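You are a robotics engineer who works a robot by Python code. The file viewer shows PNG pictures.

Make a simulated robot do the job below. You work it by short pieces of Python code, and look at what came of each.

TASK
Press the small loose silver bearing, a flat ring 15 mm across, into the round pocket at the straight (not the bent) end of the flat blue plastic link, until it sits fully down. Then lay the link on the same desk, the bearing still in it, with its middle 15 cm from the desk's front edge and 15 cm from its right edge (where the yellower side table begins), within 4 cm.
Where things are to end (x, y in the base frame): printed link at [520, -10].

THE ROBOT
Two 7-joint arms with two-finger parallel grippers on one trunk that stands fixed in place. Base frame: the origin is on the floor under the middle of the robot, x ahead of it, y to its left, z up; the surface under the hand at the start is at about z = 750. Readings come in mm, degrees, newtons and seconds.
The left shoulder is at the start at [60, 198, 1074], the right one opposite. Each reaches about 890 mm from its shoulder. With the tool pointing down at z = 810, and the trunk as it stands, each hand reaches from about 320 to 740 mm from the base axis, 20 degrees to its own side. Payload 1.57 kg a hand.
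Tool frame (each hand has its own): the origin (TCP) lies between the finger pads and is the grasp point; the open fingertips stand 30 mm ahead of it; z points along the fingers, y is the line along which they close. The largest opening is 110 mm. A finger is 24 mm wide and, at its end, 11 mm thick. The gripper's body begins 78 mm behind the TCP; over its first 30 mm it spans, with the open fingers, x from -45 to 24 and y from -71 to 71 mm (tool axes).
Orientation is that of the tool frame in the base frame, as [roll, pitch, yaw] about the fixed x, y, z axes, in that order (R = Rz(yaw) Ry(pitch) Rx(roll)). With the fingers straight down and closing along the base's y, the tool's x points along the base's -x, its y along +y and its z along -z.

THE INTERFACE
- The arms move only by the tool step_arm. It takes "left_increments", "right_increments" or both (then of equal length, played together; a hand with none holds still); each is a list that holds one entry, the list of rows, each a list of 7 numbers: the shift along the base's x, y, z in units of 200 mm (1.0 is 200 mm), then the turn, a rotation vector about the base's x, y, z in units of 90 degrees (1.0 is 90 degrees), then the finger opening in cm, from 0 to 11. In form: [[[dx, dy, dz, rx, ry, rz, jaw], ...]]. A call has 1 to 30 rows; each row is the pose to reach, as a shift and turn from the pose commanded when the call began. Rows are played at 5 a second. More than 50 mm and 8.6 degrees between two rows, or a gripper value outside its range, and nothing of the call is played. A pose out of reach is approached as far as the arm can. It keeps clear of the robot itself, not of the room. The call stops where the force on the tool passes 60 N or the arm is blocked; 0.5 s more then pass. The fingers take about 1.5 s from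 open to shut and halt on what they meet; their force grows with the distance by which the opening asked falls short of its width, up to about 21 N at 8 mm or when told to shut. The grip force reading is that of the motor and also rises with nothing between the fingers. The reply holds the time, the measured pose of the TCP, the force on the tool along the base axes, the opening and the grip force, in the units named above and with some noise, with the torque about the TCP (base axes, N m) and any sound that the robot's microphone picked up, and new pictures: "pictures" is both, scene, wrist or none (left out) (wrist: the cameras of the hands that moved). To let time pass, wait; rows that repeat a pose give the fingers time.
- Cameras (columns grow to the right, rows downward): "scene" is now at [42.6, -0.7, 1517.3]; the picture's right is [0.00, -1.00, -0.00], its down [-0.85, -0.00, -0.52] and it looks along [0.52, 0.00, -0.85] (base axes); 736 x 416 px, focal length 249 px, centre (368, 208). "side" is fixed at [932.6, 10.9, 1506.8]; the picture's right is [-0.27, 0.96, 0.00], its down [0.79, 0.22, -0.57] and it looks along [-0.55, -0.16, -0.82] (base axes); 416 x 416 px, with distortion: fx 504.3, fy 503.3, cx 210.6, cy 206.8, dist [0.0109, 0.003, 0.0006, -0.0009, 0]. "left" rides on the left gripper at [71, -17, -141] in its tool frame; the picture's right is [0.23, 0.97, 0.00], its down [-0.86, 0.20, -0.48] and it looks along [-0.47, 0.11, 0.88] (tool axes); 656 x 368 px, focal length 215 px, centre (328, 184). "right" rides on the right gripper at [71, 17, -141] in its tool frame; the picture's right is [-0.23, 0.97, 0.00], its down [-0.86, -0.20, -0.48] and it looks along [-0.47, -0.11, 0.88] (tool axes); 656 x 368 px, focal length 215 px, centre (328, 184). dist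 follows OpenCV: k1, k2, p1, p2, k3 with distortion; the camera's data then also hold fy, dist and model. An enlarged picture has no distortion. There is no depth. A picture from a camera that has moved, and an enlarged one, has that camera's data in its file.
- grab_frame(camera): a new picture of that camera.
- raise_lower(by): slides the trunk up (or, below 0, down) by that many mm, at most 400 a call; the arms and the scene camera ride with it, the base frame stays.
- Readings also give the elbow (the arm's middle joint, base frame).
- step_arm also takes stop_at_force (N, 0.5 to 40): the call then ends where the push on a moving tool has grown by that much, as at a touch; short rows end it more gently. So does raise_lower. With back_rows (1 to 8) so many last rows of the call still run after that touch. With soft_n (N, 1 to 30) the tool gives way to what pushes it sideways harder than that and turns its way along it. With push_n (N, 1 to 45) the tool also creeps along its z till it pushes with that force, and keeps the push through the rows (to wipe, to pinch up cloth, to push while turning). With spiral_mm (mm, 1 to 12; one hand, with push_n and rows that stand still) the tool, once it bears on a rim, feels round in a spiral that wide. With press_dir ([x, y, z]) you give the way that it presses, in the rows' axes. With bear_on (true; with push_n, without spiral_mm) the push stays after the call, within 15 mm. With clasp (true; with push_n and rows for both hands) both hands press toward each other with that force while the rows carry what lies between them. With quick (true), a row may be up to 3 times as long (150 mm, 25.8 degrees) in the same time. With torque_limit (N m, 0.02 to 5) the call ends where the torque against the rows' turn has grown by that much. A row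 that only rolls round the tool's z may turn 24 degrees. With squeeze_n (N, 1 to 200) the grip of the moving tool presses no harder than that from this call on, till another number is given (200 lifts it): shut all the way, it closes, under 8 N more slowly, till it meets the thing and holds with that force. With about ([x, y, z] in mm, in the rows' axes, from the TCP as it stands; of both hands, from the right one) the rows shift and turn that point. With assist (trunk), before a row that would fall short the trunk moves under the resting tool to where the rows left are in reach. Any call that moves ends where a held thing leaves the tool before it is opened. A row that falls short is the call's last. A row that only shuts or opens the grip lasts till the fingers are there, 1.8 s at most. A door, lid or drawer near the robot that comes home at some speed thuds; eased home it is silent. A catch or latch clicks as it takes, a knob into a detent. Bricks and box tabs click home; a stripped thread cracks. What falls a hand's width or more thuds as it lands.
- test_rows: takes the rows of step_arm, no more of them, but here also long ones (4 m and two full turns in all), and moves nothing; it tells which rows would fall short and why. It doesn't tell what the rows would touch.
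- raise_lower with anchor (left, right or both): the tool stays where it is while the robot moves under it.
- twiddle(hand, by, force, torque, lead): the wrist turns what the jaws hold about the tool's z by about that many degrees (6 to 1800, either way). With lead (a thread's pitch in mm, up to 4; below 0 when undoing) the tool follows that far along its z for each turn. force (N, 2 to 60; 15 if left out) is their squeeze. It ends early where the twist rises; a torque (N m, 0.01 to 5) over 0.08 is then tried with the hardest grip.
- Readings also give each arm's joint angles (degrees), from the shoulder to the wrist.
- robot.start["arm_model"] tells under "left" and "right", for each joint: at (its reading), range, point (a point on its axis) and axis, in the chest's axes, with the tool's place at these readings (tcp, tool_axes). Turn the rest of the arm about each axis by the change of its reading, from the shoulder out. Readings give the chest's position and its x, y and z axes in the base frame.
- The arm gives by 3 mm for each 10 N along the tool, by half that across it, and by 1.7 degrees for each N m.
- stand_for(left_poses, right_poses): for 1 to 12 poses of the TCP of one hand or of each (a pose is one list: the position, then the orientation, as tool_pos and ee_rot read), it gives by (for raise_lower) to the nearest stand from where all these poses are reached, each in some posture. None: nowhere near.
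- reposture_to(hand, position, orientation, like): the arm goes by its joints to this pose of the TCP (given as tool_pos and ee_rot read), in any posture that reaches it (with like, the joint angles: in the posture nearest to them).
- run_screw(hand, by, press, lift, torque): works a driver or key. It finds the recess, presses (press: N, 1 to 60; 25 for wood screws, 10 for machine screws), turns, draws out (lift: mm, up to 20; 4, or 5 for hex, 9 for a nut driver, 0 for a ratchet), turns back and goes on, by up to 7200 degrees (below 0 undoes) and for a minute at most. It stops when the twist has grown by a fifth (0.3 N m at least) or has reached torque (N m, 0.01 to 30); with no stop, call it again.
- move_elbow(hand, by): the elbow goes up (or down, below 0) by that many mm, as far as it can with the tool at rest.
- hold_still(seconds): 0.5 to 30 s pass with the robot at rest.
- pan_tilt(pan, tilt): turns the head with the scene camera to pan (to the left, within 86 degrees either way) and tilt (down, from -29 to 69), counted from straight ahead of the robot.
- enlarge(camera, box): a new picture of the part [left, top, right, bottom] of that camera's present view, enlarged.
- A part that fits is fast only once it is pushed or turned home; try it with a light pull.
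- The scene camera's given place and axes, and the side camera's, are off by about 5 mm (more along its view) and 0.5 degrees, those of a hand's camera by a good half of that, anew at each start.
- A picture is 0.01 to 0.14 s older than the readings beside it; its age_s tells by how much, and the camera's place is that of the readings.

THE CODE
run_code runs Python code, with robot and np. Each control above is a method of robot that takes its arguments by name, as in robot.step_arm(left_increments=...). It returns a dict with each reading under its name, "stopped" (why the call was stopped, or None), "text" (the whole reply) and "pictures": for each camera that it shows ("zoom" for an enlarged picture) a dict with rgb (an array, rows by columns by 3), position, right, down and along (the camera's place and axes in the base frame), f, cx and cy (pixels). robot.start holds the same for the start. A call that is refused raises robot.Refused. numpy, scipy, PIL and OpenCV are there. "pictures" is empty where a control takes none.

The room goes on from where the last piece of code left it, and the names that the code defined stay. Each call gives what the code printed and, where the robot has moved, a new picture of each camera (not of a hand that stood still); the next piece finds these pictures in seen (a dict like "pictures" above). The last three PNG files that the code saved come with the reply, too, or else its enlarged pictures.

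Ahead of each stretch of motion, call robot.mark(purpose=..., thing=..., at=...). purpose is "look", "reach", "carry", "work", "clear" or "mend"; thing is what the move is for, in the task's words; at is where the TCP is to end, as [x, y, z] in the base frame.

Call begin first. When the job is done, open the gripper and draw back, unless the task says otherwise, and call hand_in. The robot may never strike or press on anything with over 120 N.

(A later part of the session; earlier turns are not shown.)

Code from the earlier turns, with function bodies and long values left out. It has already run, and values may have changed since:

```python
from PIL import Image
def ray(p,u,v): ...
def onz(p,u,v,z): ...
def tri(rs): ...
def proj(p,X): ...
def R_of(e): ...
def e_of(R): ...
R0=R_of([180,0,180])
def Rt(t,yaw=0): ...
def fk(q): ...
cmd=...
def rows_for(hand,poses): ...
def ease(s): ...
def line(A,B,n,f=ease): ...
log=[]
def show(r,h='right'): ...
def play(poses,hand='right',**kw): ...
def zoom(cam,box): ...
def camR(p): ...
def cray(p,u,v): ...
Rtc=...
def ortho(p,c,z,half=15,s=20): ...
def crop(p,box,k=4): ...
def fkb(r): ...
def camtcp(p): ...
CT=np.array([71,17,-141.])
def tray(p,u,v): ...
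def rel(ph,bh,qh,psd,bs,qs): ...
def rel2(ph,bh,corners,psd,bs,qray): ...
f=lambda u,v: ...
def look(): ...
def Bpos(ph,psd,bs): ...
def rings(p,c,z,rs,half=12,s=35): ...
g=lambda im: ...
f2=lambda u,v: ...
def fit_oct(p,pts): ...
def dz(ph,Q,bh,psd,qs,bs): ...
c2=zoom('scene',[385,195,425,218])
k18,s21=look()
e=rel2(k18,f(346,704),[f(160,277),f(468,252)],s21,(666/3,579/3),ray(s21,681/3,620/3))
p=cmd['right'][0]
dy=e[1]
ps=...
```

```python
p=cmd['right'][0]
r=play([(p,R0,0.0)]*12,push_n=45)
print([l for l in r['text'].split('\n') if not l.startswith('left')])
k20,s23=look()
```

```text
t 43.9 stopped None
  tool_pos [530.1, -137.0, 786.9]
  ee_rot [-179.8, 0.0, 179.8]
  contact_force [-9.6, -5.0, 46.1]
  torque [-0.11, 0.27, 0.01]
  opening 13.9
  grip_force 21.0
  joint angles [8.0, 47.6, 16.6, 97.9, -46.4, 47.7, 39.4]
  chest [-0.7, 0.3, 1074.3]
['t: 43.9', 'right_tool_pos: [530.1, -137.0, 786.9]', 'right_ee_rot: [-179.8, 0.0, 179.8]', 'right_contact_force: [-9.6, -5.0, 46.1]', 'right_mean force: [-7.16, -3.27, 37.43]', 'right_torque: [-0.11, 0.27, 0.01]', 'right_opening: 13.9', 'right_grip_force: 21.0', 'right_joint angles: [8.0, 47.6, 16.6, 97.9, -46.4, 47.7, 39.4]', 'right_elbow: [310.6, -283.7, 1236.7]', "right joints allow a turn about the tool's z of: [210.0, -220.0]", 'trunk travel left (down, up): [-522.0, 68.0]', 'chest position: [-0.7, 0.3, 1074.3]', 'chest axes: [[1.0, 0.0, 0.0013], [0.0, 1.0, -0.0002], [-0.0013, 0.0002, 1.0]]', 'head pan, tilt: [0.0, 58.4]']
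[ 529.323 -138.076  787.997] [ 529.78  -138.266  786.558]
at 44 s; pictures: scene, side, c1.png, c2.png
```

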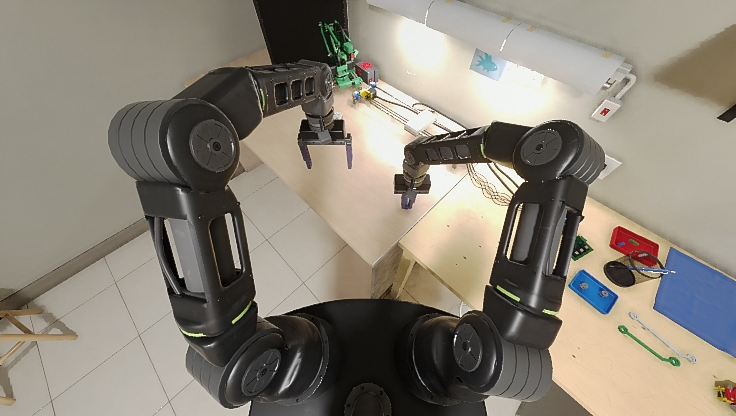

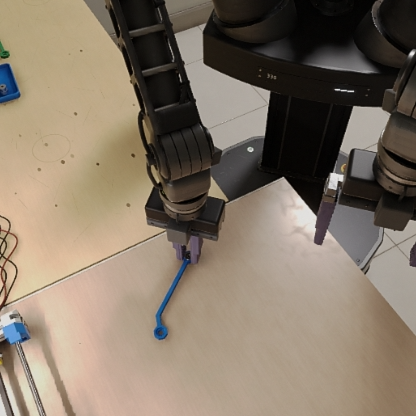

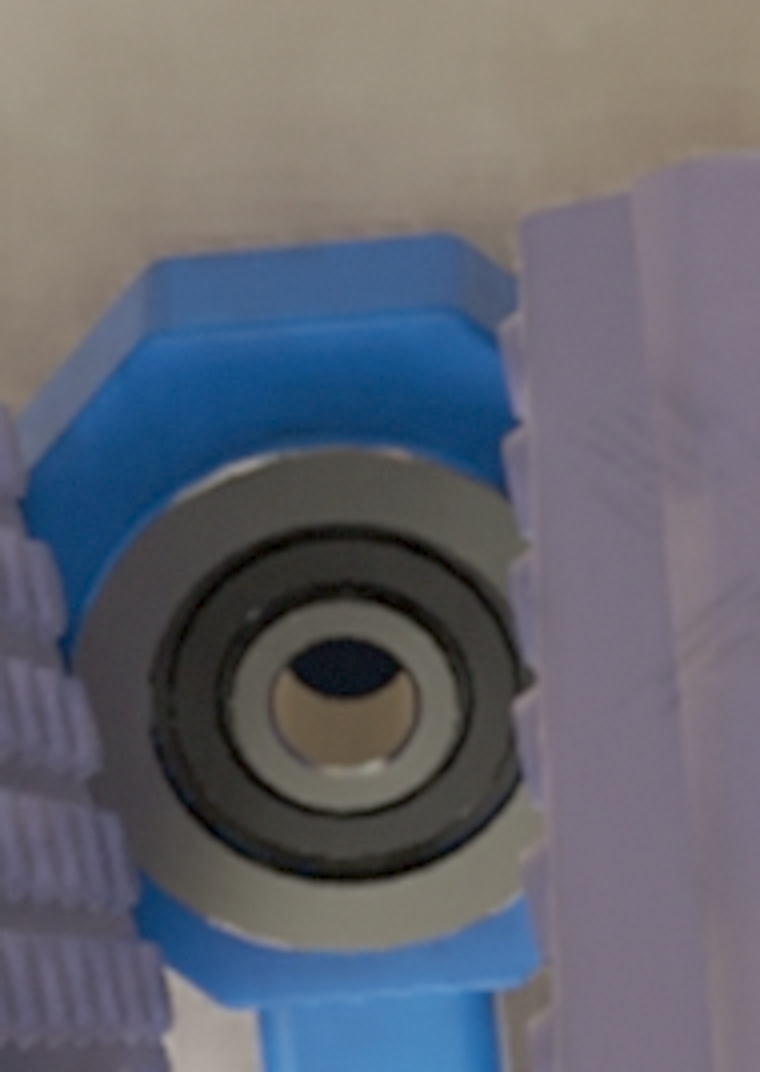

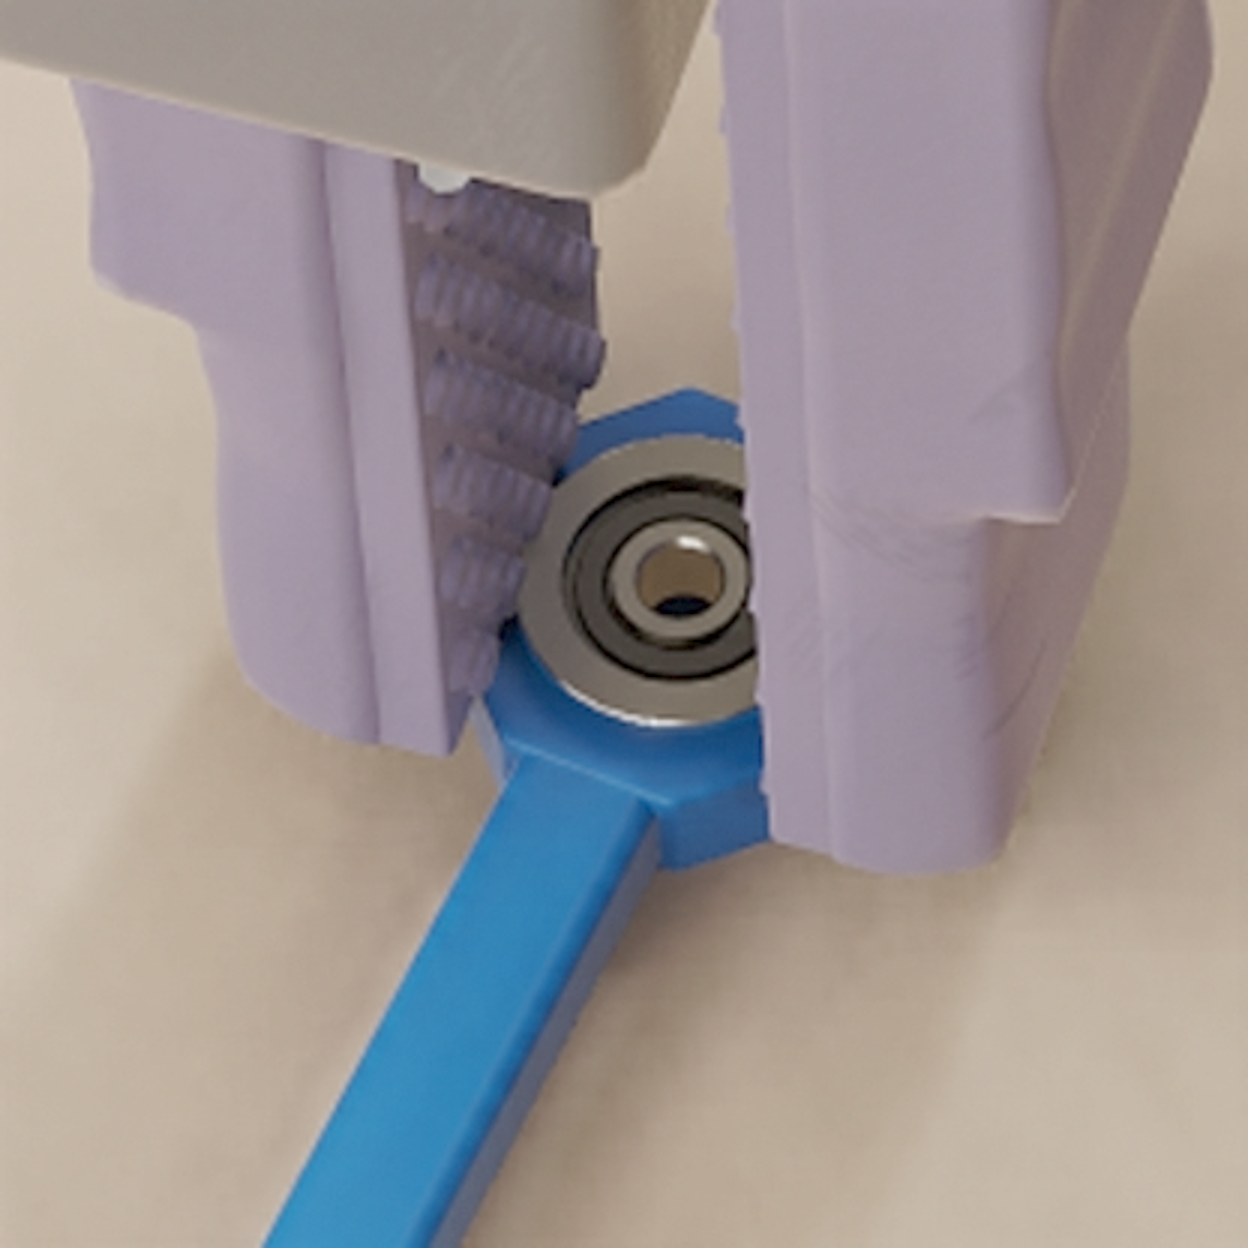

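```python
cmd['right'][0]=np.array([529.8,-138,767.]);p=cmd['right'][0]
r=play([(p+[0,0,z],R0,0.0) for z in (3,8,13,16.5)])
F=r['right_contact_force'][2]
up=max(F,0)*0.33+1.5 if F>1.5 else 0
print(F,up)
if up>0:
    p=cmd['right'][0]
    r=play([(p+[0,0,up*s],R0,0.0) for s in (0.4,0.75,1)])
k21,s24=look()
```

```text
t 45.0 stopped None
  tool_pos [530.3, -137.1, 787.2]
  ee_rot [180.0, -0.2, 179.9]
  contact_force [-0.5, -0.4, 3.8]
  torque [-0.02, 0.02, 0.02]
  opening 13.9
  grip_force 21.0
  joint angles [8.0, 47.0, 16.6, 98.5, -45.9, 47.6, 39.1]
  chest [2.0, -0.2, 1073.4]
3.8 2.754
t 46.1 stopped None
  tool_pos [529.0, -137.6, 786.6]
  ee_rot [180.0, -0.2, 179.9]
  contact_force [0.0, 0.3, 0.7]
  torque [-0.03, -0.01, 0.05]
  opening 13.9
  grip_force 21.3
  joint angles [7.9, 46.9, 16.6, 98.7, -46.0, 47.4, 39.2]
  chest [2.2, -0.3, 1073.8]
[ 528.593 -137.184  788.377] [ 529.274 -138.52   786.996]
at 46 s; pictures: scene, side, c1.png, c2.png
```

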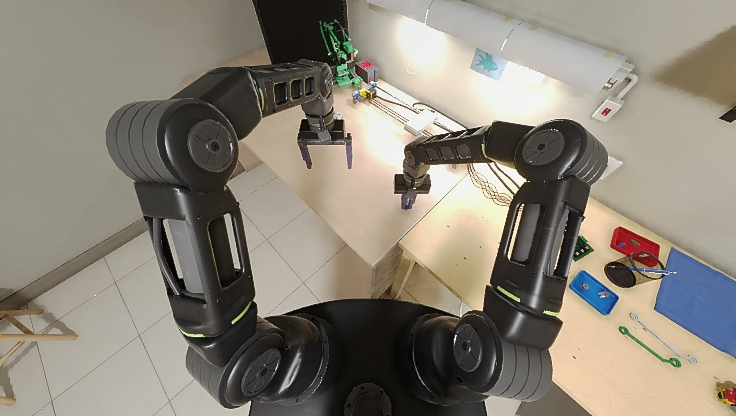

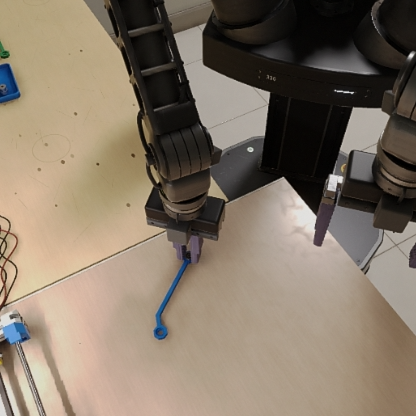

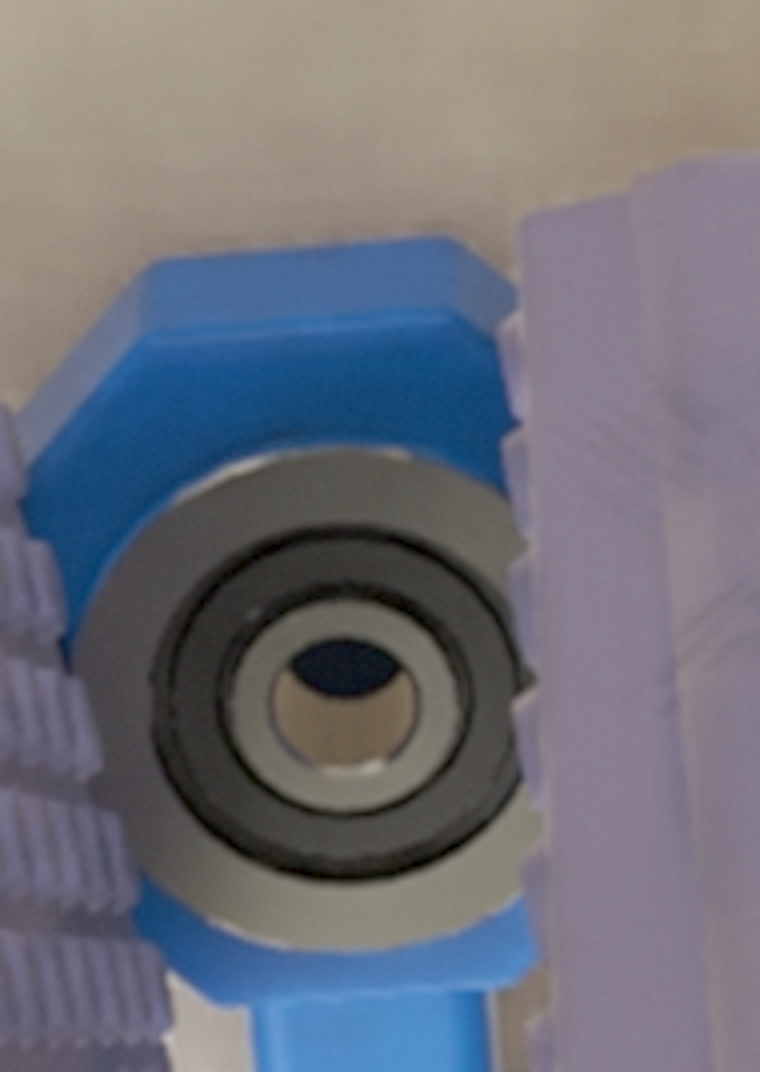

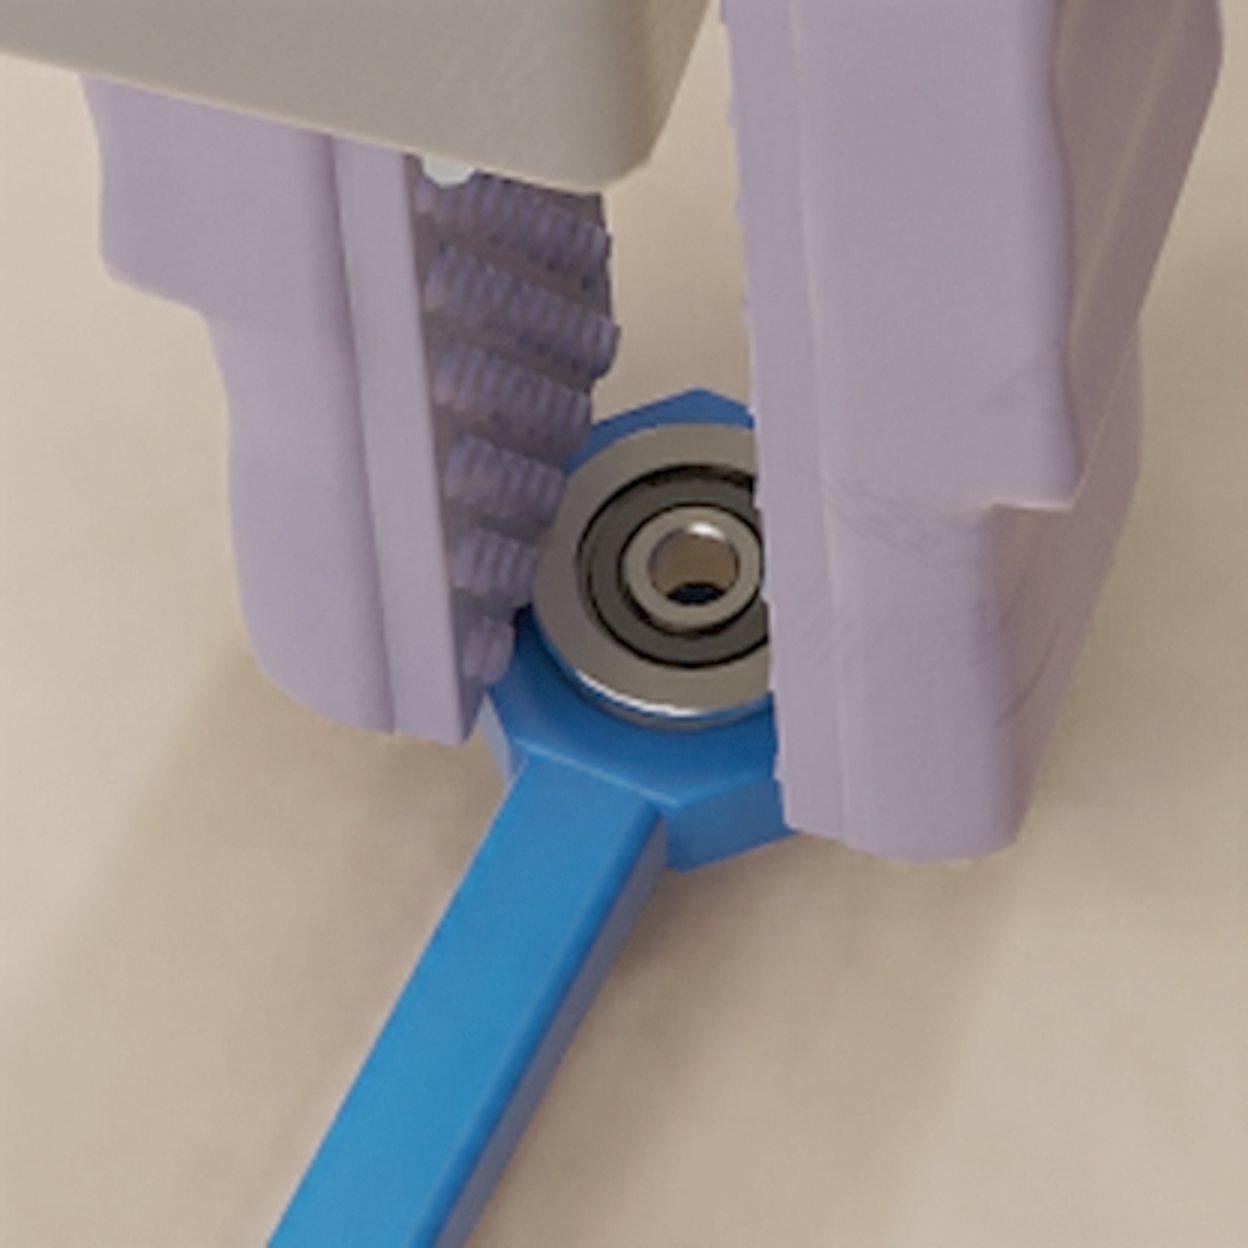

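```python
sl=zoom('side',[125,240,235,350]);Image.fromarray(sl['rgb']).resize((832,832),Image.BICUBIC).save('c3.png')
p=cmd['right'][0]
robot.mark(purpose='work',thing='silver bearing',at=[529.3,-137.8,786.5])
r=play([(p+[0,0,z],R0,0.0) for z in (-1.5,-4,-6.5,-8.5)])
robot.mark(purpose='clear',thing='silver bearing',at=[529.3,-137.8,797])
ps=[(p+[0,0,-4.5],R0,0.0),(p+[0,0,-1.0],R0,0.0),(p+[0,0,-1.0],R0,1.85),(p+[0,0,3],R0,2.2),(p+[0,0,8],R0,2.6),(p+[0,0,11],R0,2.6)]
r=play(ps)
k22=zoom('right',[285,128,371,176]);s25=zoom('side',[170,240,204,274])
g(crop(k22,(205,110,415,340),4)).save('c1.png');g(crop(s25,(0,0,416,416),3)).save('c2.png')
sl=zoom('side',[125,240,235,350]);Image.fromarray(sl['rgb']).resize((832,832),Image.BICUBIC).save('c3.png')
```

```text
t 47.0 stopped None
  tool_pos [528.9, -137.3, 786.2]
  ee_rot [-179.9, -0.1, 179.9]
  contact_force [-4.2, -2.1, 23.2]
  torque [-0.12, 0.15, -0.01]
  opening 13.9
  grip_force 21.0
  joint angles [7.7, 47.3, 16.4, 98.4, -46.1, 47.4, 39.3]
  chest [0.5, 1.0, 1074.2]
t 49.2 stopped None
  tool_pos [527.2, -137.3, 796.9]
  ee_rot [-180.0, -0.2, 179.9]
  contact_force [0.1, 0.4, -0.6]
  torque [0.0, 0.01, 0.0]
  opening 26.2
  grip_force 0.1
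  joint angles [7.5, 45.6, 16.8, 99.2, -45.2, 48.2, 39.0]
  chest [1.8, -0.2, 1074.5]
at 49 s; pictures: scene, right, side, c1.png, c2.png, c3.png
```

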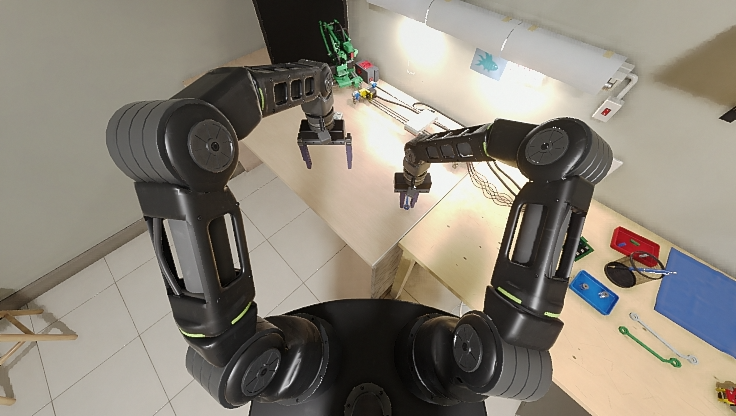

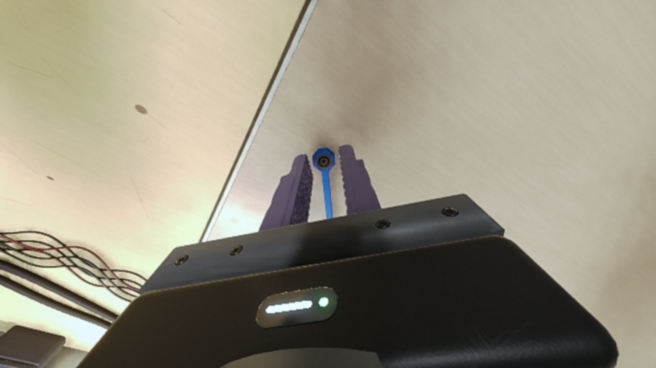

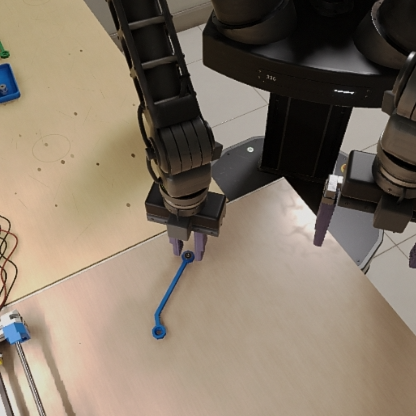

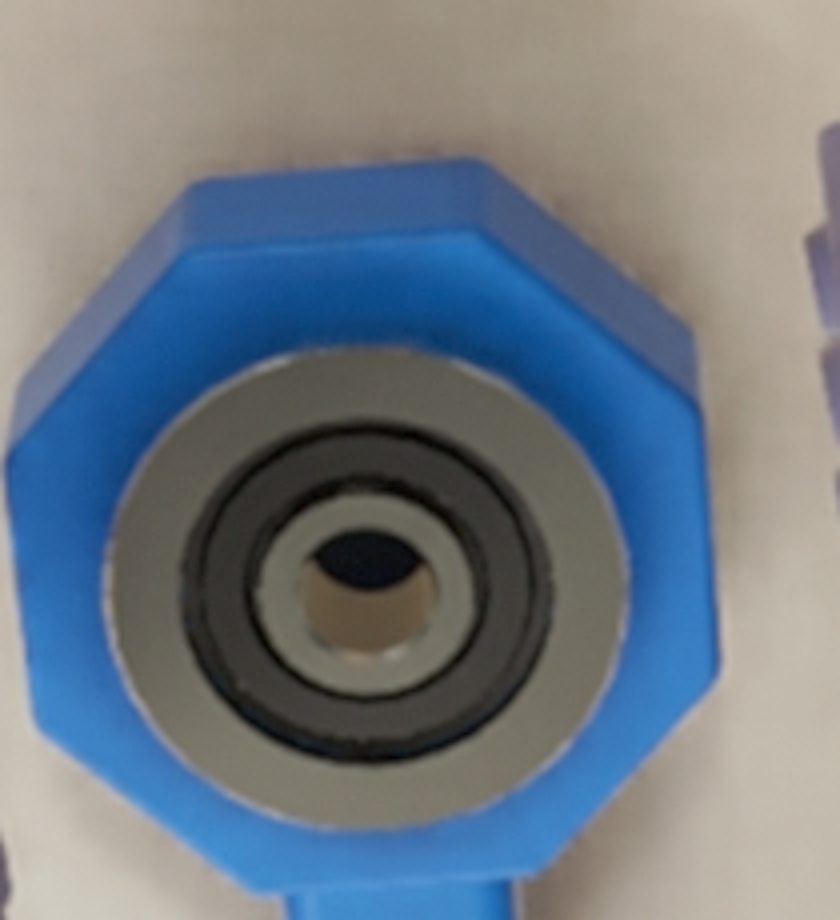

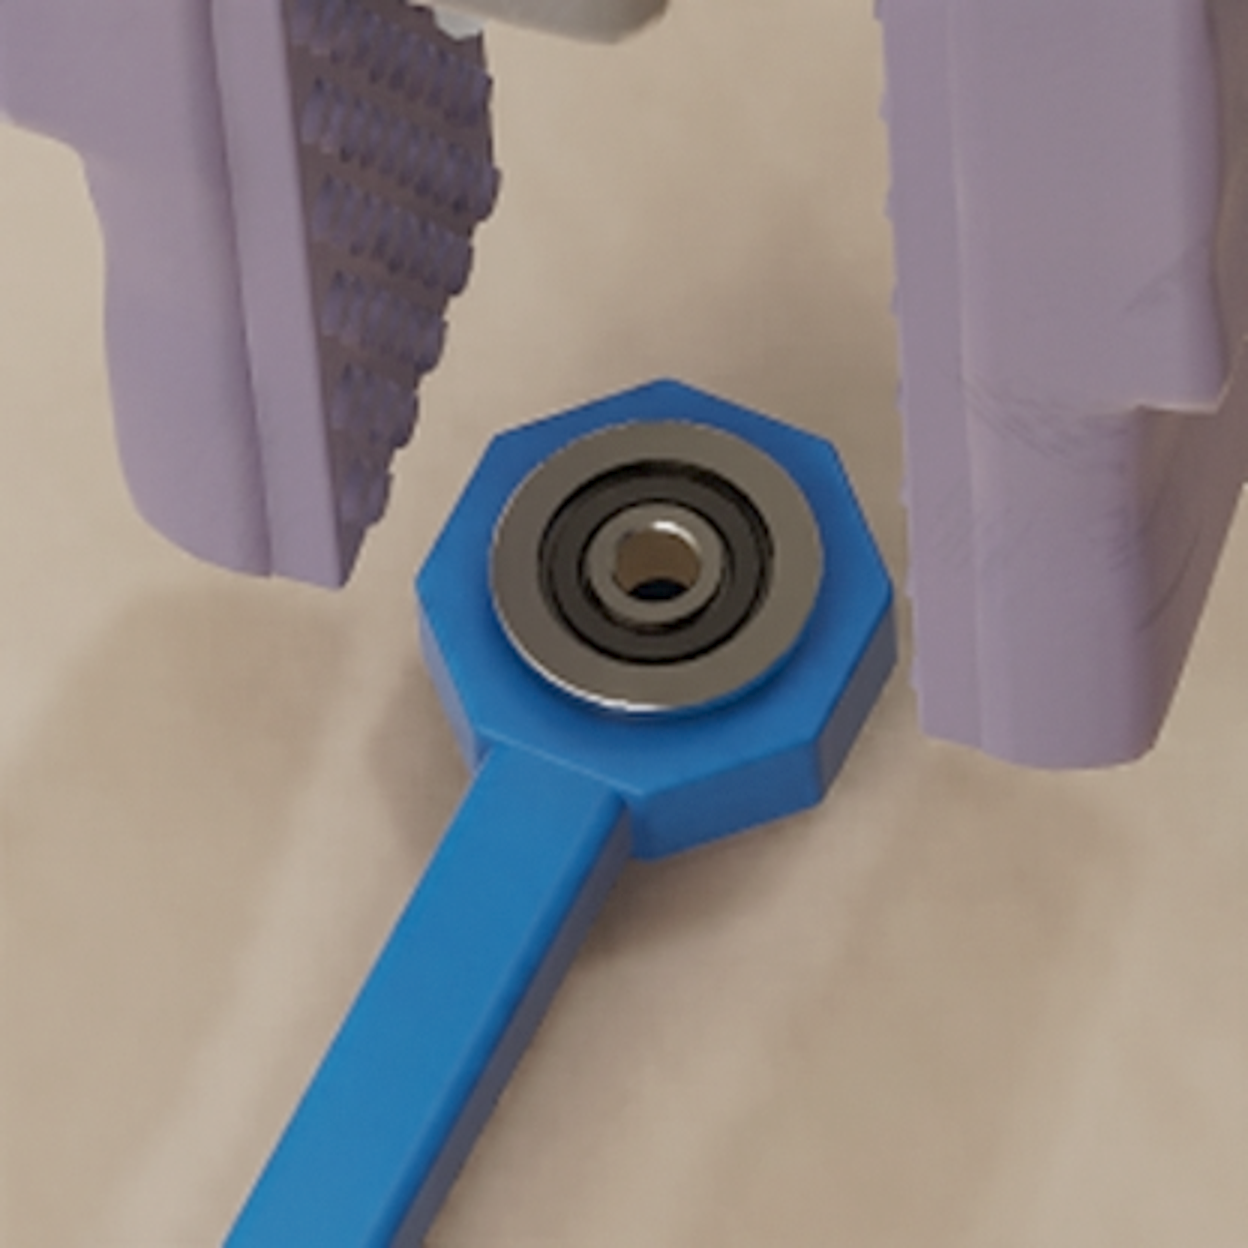

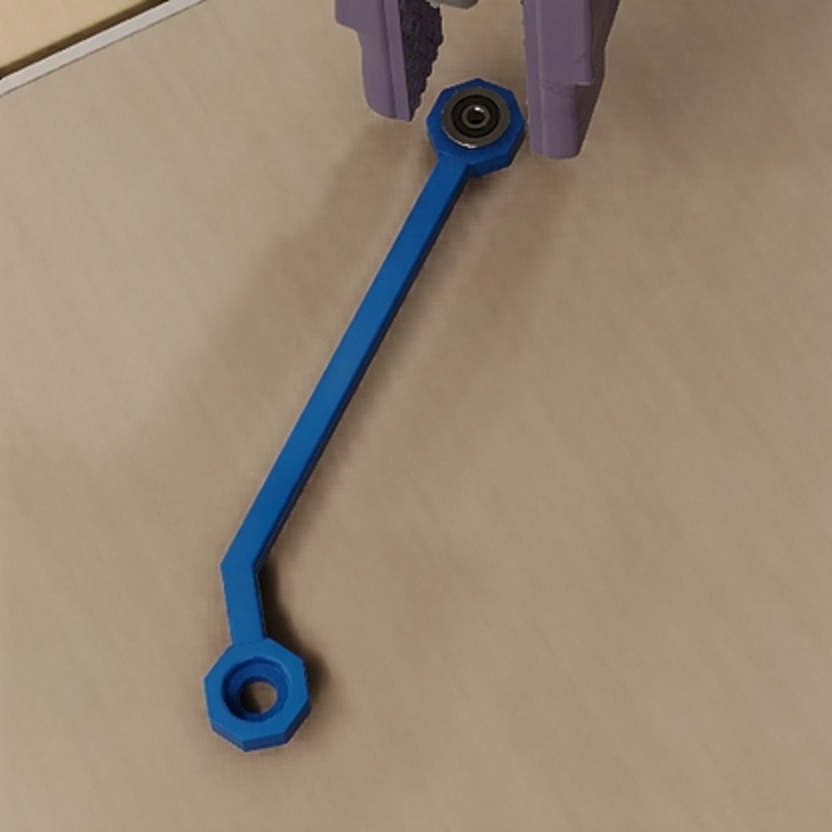

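```python
cs=[(187,252),(480,228),(700,402),(722,673),(543,872),(255,895),(36,728),(5,465)]
x,er=fit_oct(k22,[f2(*c) for c in cs]);Rk=camR(k22)@Rtc.T
qt=CT+Rk.T@(x[:3]-k22['position']);print(x,er,'tool',qt)
print('bearing top',dz(k22,x[:3],f2(367,594),s25,(654/3,586/3),(656/3,562/3)))
pk,b0,b1,hd=[onz(sl,u/2,v/2,756) for u,v in ((475,122),(454,162),(240,565),(256,688))]
u=(b1-b0)/np.linalg.norm(b1-b0);yaw=np.degrees(np.arctan2(u[1],u[0]));print(pk,b0,b1,hd,yaw)
gp=b0+u*47
cmd['right'][0]=np.array([527.6,-137.3,796.7]);p=cmd['right'][0]
dxy=gp-pk+[-(qt[0]-1.3),qt[1]+1.0,0];print(dxy)
mid_off=(pk+hd)/2-gp;print('mid',mid_off)
RL=Rt(0,yaw);n=8;ps=[]
for i in range(1,n+1):
    s=i/n;a=ease(min(1,s/0.85));b=ease(np.clip((s-0.4)/0.6,0,1))
    ps.append((p+dxy*a+[0,0,-14.2*b],Rt(0,yaw*a),2.6-0.6*b))
robot.mark(purpose='reach',thing='blue plastic link',at=[float(v) for v in ps[-1][0]])
r=play(ps)
m1=zoom('right',[265,80,400,190])
```

```text
[ 527.85  -139.544  760.391    3.39 ] 1.1114320864131741 tool [ 0.353 -3.013 36.897]
bearing top [-0.103  0.126  2.146]
[ 535.537 -140.779  756.   ] [ 546.567 -142.28   756.   ] [ 649.961 -156.819  756.   ] [ 674.406 -144.84   756.   ] -8.004368261278492
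[ 58.519 -10.059   0.   ]
mid [11.863  6.015 -0.   ]
t 51.0 stopped None
  tool_pos [587.1, -148.8, 783.1]
  ee_rot [179.9, -0.3, 171.9]
  contact_force [0.1, -0.7, -0.8]
  torque [-0.01, -0.02, -0.04]
  opening 20.3
  grip_force 0.0
  joint angles [7.1, 54.2, 15.3, 83.0, -41.9, 53.0, 38.7]
  chest [2.0, -0.2, 1074.6]
at 51 s; pictures: scene, right, side, 179_zoom.png
```

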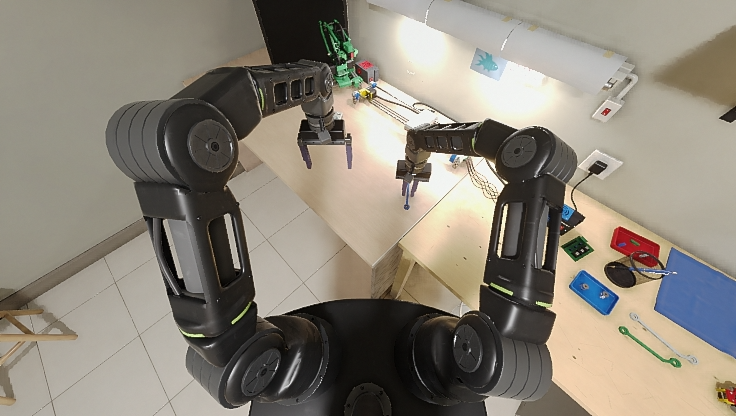

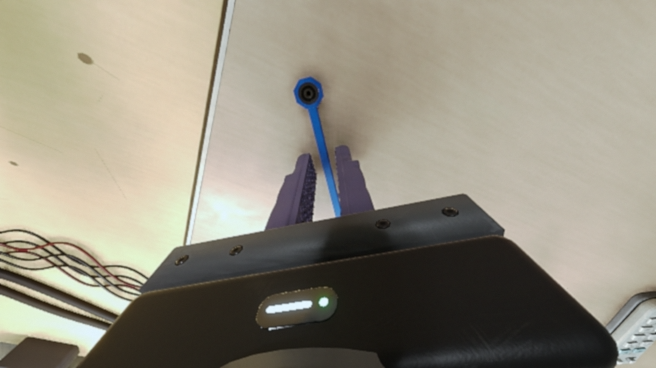

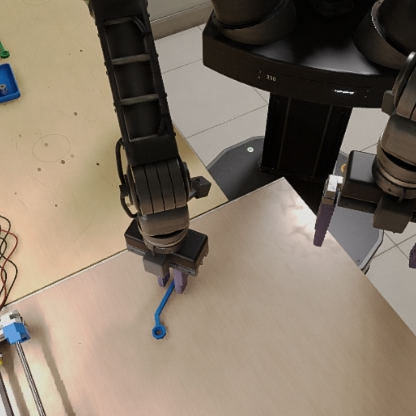

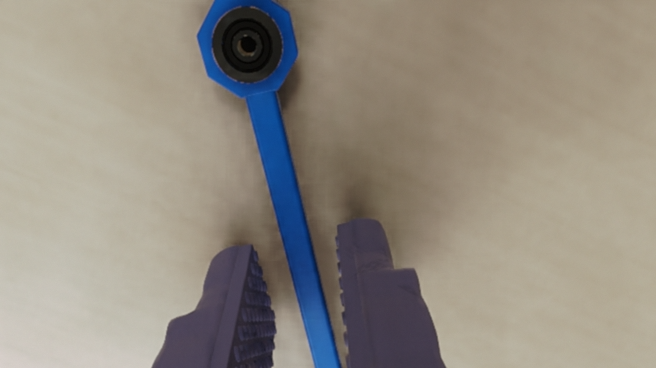

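```python
p=cmd['right'][0]
r=play([(p+[0,0,-0.6],RL,1.5),(p+[0,0,-0.6],RL,0.0)],squeeze_n=7.5)
m2=zoom('right',[265,70,400,190])
p=cmd['right'][0];D=np.array([509,-15,0])-np.array([586.7,-148.5,0])
n=16;psr=[];psl=[];pl=cmd['left'][0]
for i in range(1,n+1):
    s=i/n;a=ease(np.clip((s-0.12)/0.78,0,1))
    z=25*ease(min(1,s/0.35))-20*ease(np.clip((s-0.62)/0.38,0,1))
    psr.append((p+D*a+[0,0,z],RL,0.0))
    psl.append((pl+np.array([-20,110,0])*ease(min(1,s/0.65)),R0,11.0))
print(robot.test_rows(right_increments=[rows_for('right',psr)])['text'])
print(robot.test_rows(right_increments=[rows_for('right',psr)],left_increments=[rows_for('left',psl)])['text'])
```

```text
t 52.6 stopped None
  tool_pos [586.9, -149.7, 782.1]
  ee_rot [179.9, -0.2, 171.9]
  contact_force [1.1, 0.3, 1.2]
  torque [0.04, -0.02, -0.01]
  opening 6.2
  grip_force 17.8
  joint angles [7.2, 54.2, 15.2, 83.1, -42.0, 52.8, 38.7]
  chest [1.9, -0.2, 1074.5]
every row is in reach
every row is in reach
at 53 s; pictures: scene, right, side, 182_zoom.png
```

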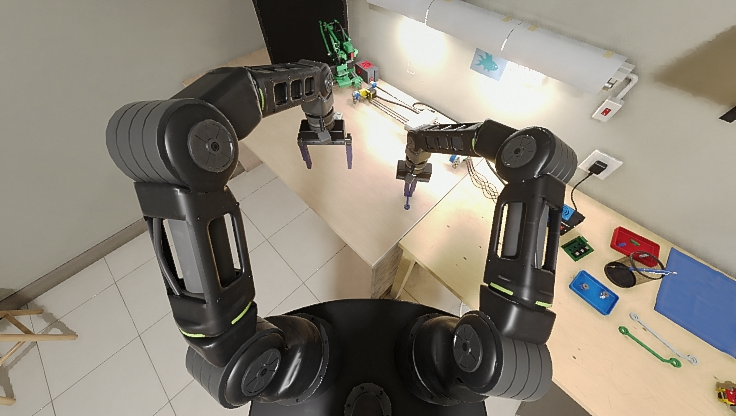

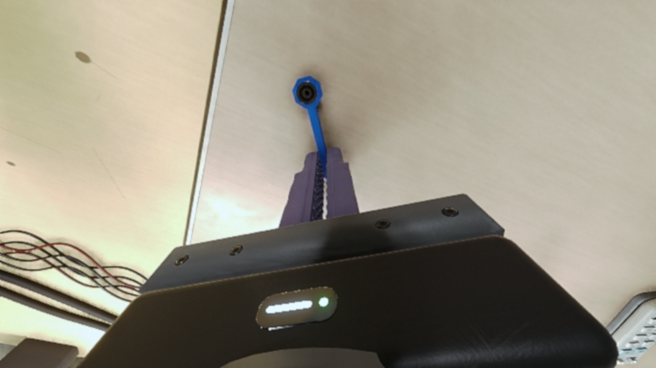

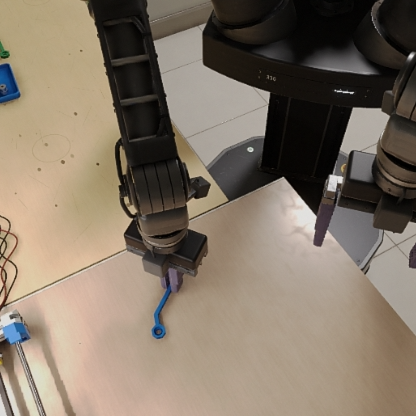

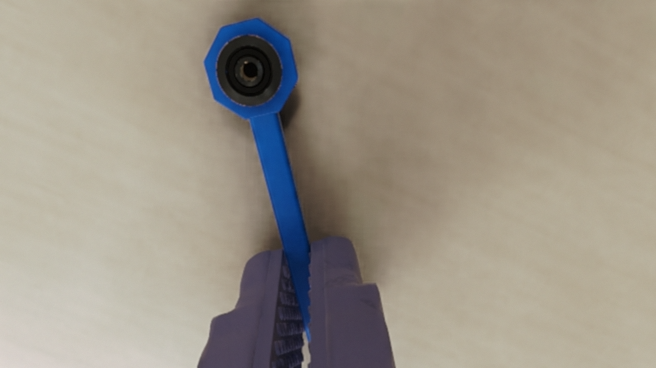

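```python
psl=[(pl+np.array([0,85,0])*ease(min(1,i/n/0.65)),R0,11.0) for i in range(1,n+1)]
robot.mark(purpose='carry',thing='blue plastic link',at=[509,-15,782])
r=robot.step_arm(right_increments=[rows_for('right',psr)],left_increments=[rows_for('left',psl)])
cmd['right']=list(psr[-1]);cmd['left']=list(psl[-1]);log.append(r);show(r);print(r['left_tool_pos'])
if r['stopped'] is None and r['right_opening']>4:
    p=cmd['right'][0]
    r=play([(p+[0,0,-z],RL,0.0) for z in (1.5,3,4.2,5.3,6.3,7.3,8.3)],stop_at_force=2.0)
m3=zoom('right',[265,70,400,190]);s26=zoom('side',[200,200,320,330])
```

```text
t 56.7 stopped None
  tool_pos [509.4, -14.3, 787.0]
  ee_rot [179.9, -0.2, 171.9]
  contact_force [-0.7, -0.1, 0.3]
  torque [0.01, -0.01, 0.01]
  opening 6.2
  grip_force 17.9
  joint angles [-7.3, 53.3, 15.4, 95.5, -44.1, 48.2, 60.0]
  chest [2.2, 0.5, 1074.3]
[556.9, 201.9, 972.9]
t 58.3 stopped stopped in row 6 (right hand): the force on the tool changed by as much as was asked; the commanded pose now lies on the row's line, as far along as the tool got
  tool_pos [509.9, -14.1, 782.9]
  ee_rot [179.9, -0.2, 172.0]
  contact_force [0.9, 0.0, -0.5]
  torque [-0.04, -0.03, -0.01]
  opening 6.2
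  grip_force 17.6
  joint angles [-7.5, 54.0, 15.0, 95.3, -44.3, 47.6, 60.2]
  chest [2.3, 0.5, 1074.2]
at 58 s; pictures: scene, right, left, side, 188_zoom.png, 189_zoom.png
```

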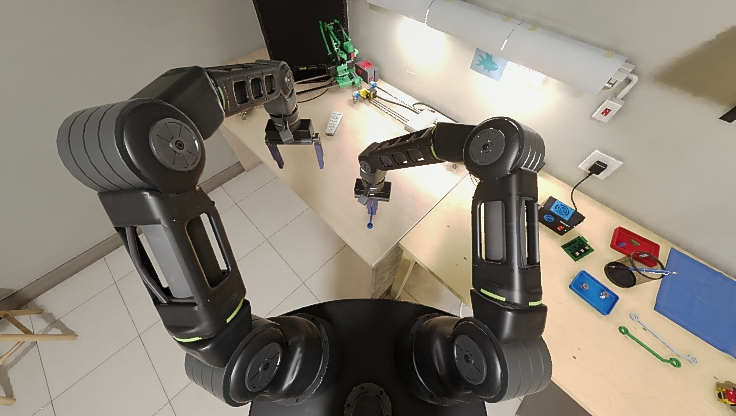

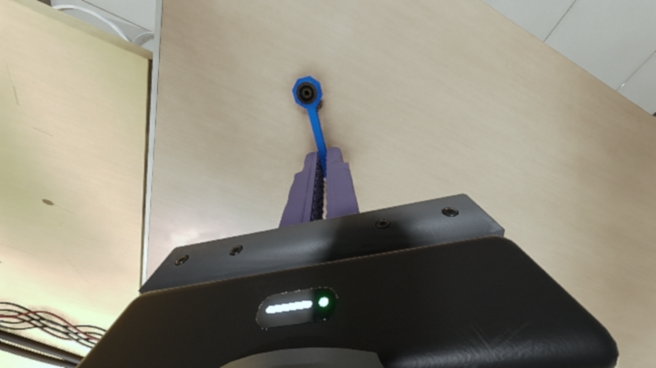

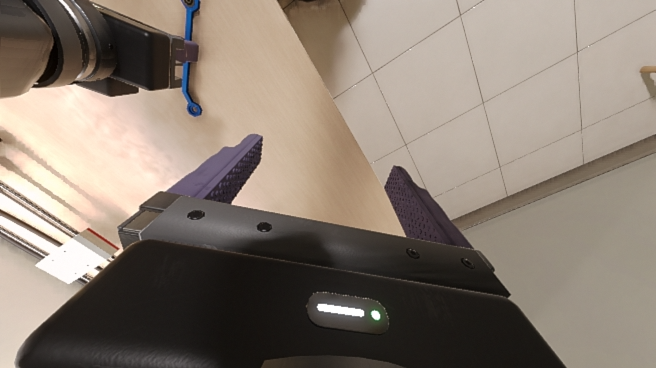

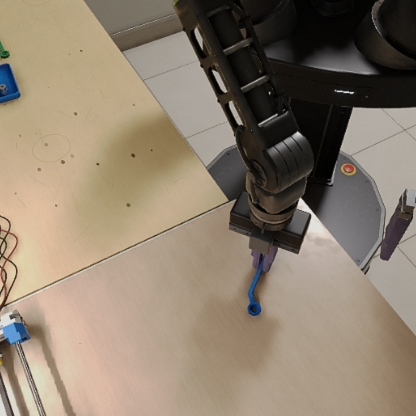

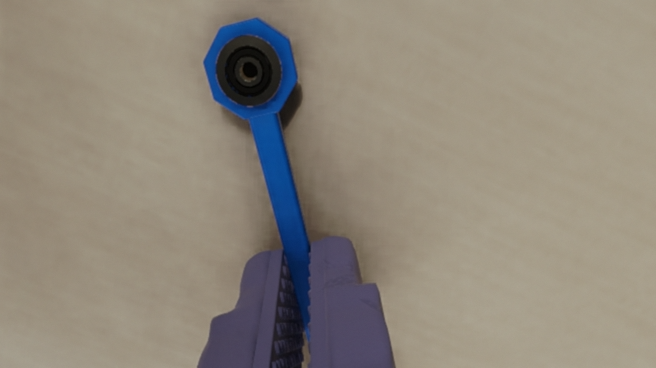

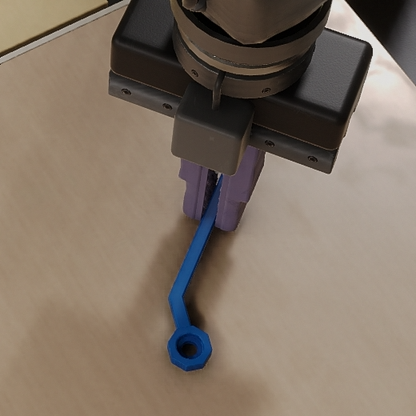

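```python
cmd['right'][0]=np.array([509.6,-14.2,782.6]);p=cmd['right'][0]
robot.mark(purpose='clear',thing='blue plastic link',at=[505,-105,883])
n=8
ps=[(p,RL,2.2)]+[(p+np.array([-5,-90,0])*ease(np.clip((i/n-0.25)/0.75,0,1))+[0,0,100*ease(i/n)],RL,2.2+5.8*i/n) for i in range(1,n+1)]
r=play(ps)
c=proj(robot.grab_frame(camera='side')['pictures']['side'],np.array([459,-8,756.]));print(c)
e1=zoom('side',[int(c[0]-17),int(c[1]-17),int(c[0]+17),int(c[1]+17)])
pr_=robot.grab_frame(camera='right')['pictures']['right'];c=proj(pr_,np.array([451,-6,758.]));print(c)
e2=zoom('right',[int(c[0]-32),int(c[1]-18),int(c[0]+32),int(c[1]+18)])
e3=zoom('side',[215,165,375,325])
g(crop(e1,(0,0,416,416),2)).save('c1.png');g(crop(e2,(0,0,656,368),2)).save('c2.png');crop(e3,(0,0,416,416),2).save('c3.png')
```

```text
t 61.0 stopped None
  tool_pos [504.7, -105.9, 884.9]
  ee_rot [-180.0, 0.2, 172.0]
  contact_force [0.7, 0.2, 0.4]
  torque [0.01, -0.04, -0.01]
  opening 79.6
  grip_force 0.1
  joint angles [1.2, 34.4, 18.2, 103.6, -37.2, 55.0, 47.2]
  chest [2.1, 0.2, 1074.2]
[273.658 237.197]
[397.328  53.124]
at 61 s; pictures: scene, right, side, c1.png, c2.png, c3.png
```

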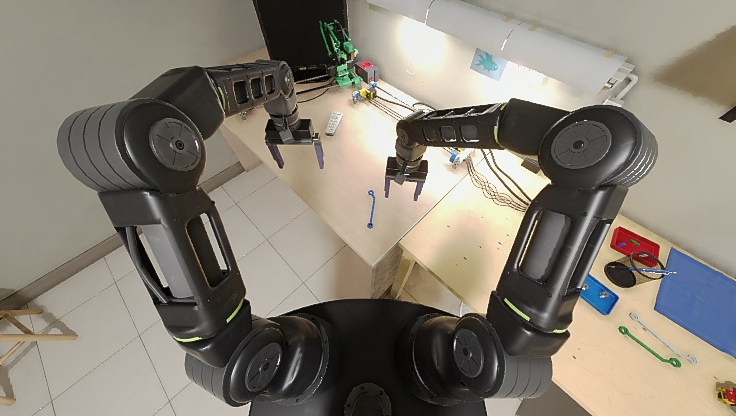

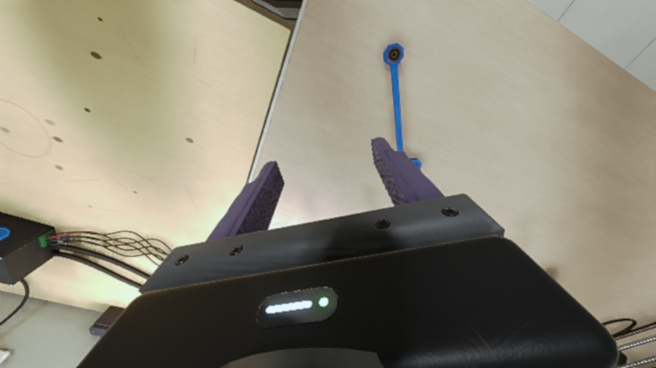

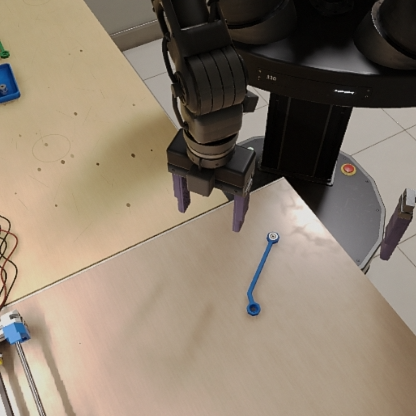

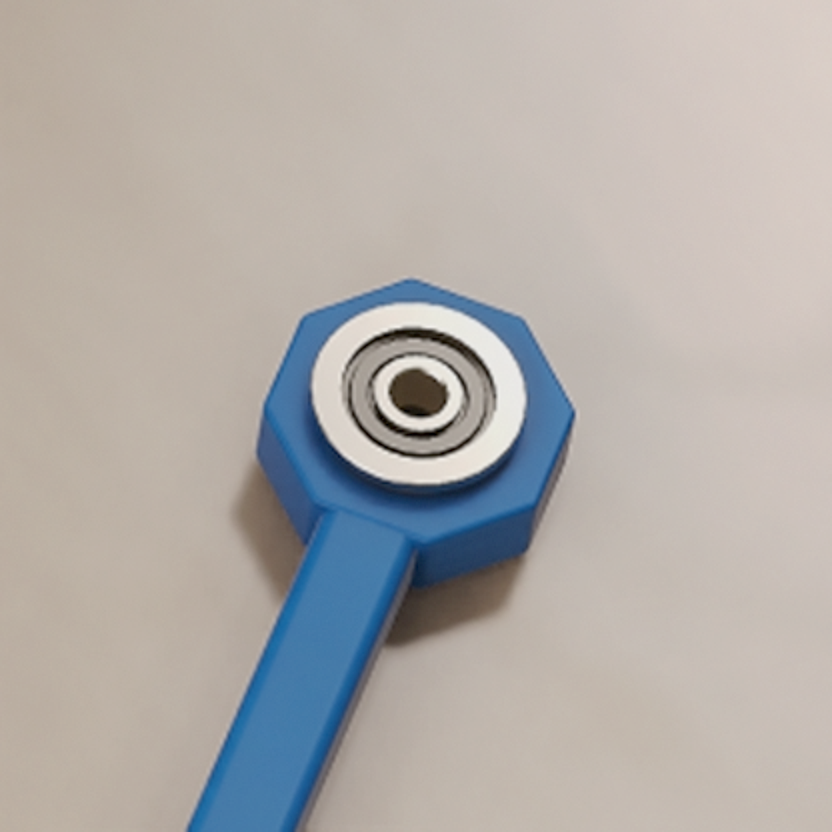

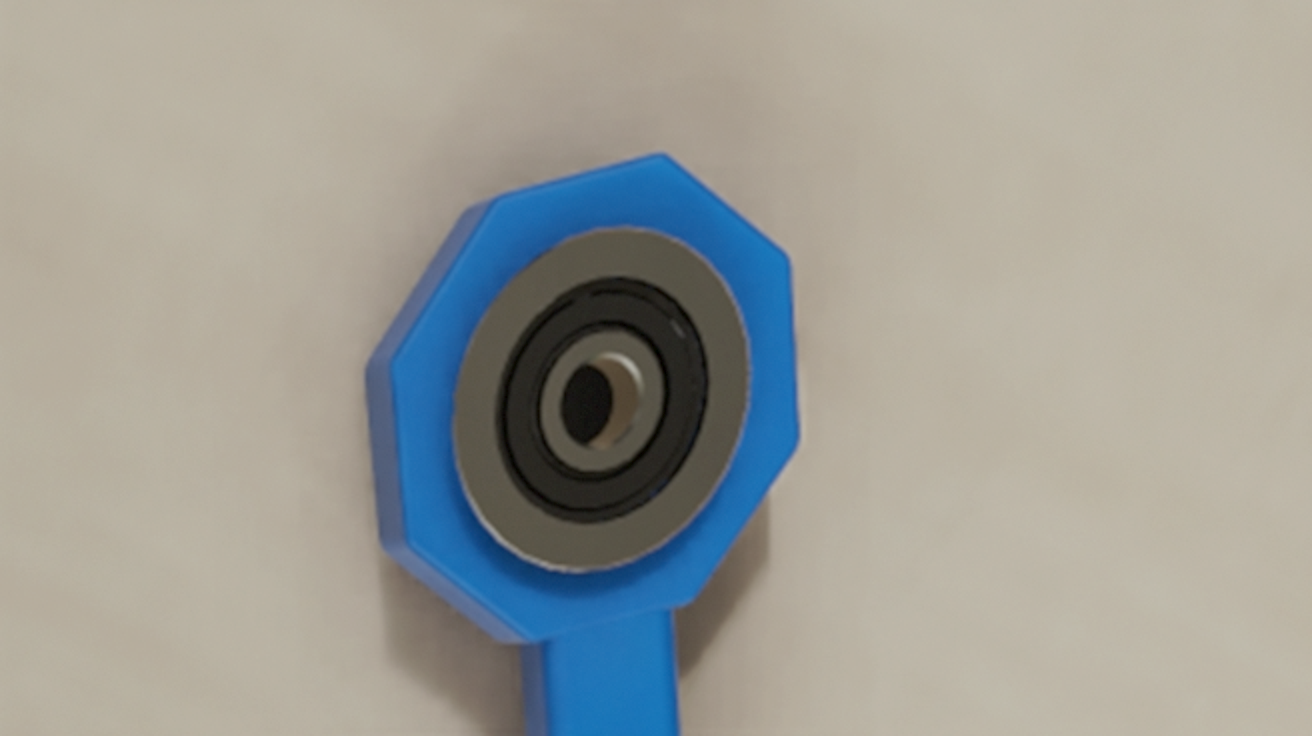

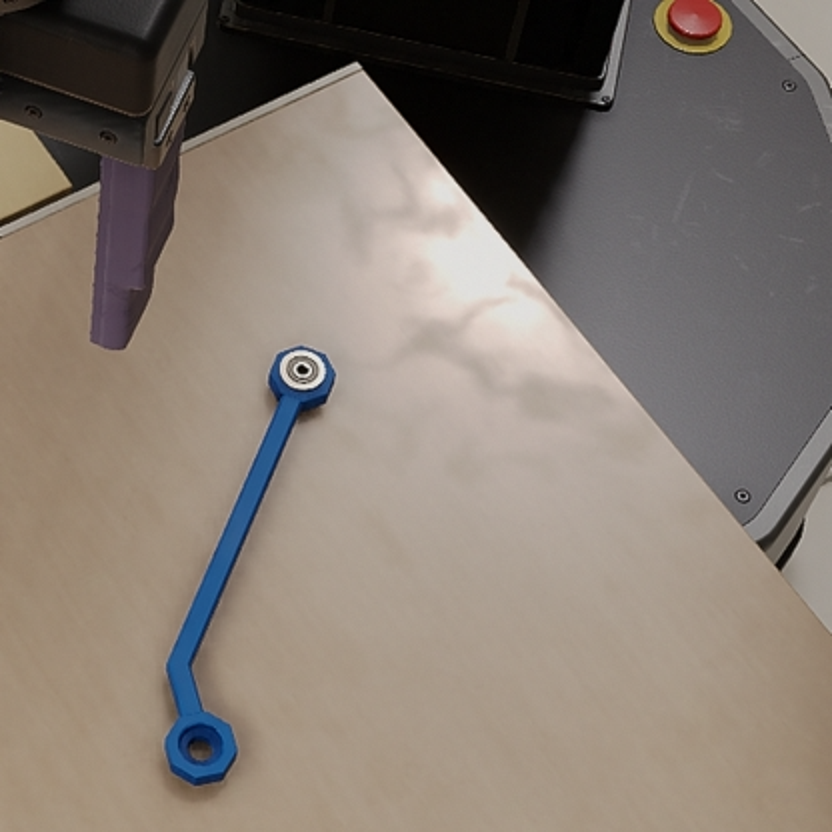

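```python
h=lambda u,v:(u/2,v/2)
cs=[(495,198),(663,154),(790,257),(800,440),(692,601),(530,642),(405,542),(390,362)]
x,er=fit_oct(e2,[h(*c) for c in cs]);print(x,er)
print('bearing top',dz(e2,x[:3],h(603,402),e1,h(417,411),h(418,392)))
a_,b_=onz(e3,*h(302,374),756),onz(e3,*h(201,743),756);m=(a_+b_)/2
C=onz(e3,*h(359,63),750);Fp=onz(e3,*h(832,640),750);Rp=onz(e3,*h(0,228),750)
dist=lambda P_,A_,B_:abs(np.cross(B_-A_,P_-A_)[2])/np.linalg.norm((B_-A_)[:2])
print('middle side cam',m,'via hand cam',m-a_+x[:3],'front',dist(m,C,Fp),'right',dist(m,C,Rp))
```

```text
[450.948 -10.549 761.622   3.395] 1.4682563605617815
bearing top [-0.029 -0.235  2.407]
middle side cam [528.007 -10.64  756.   ] via hand cam [520.297 -12.055 761.622] front 144.7984025626492 right 153.1521585084633
at 61 s; pictures: none, as the robot has not moved
```

Request:
hand_in()

```text
Handed in.
```

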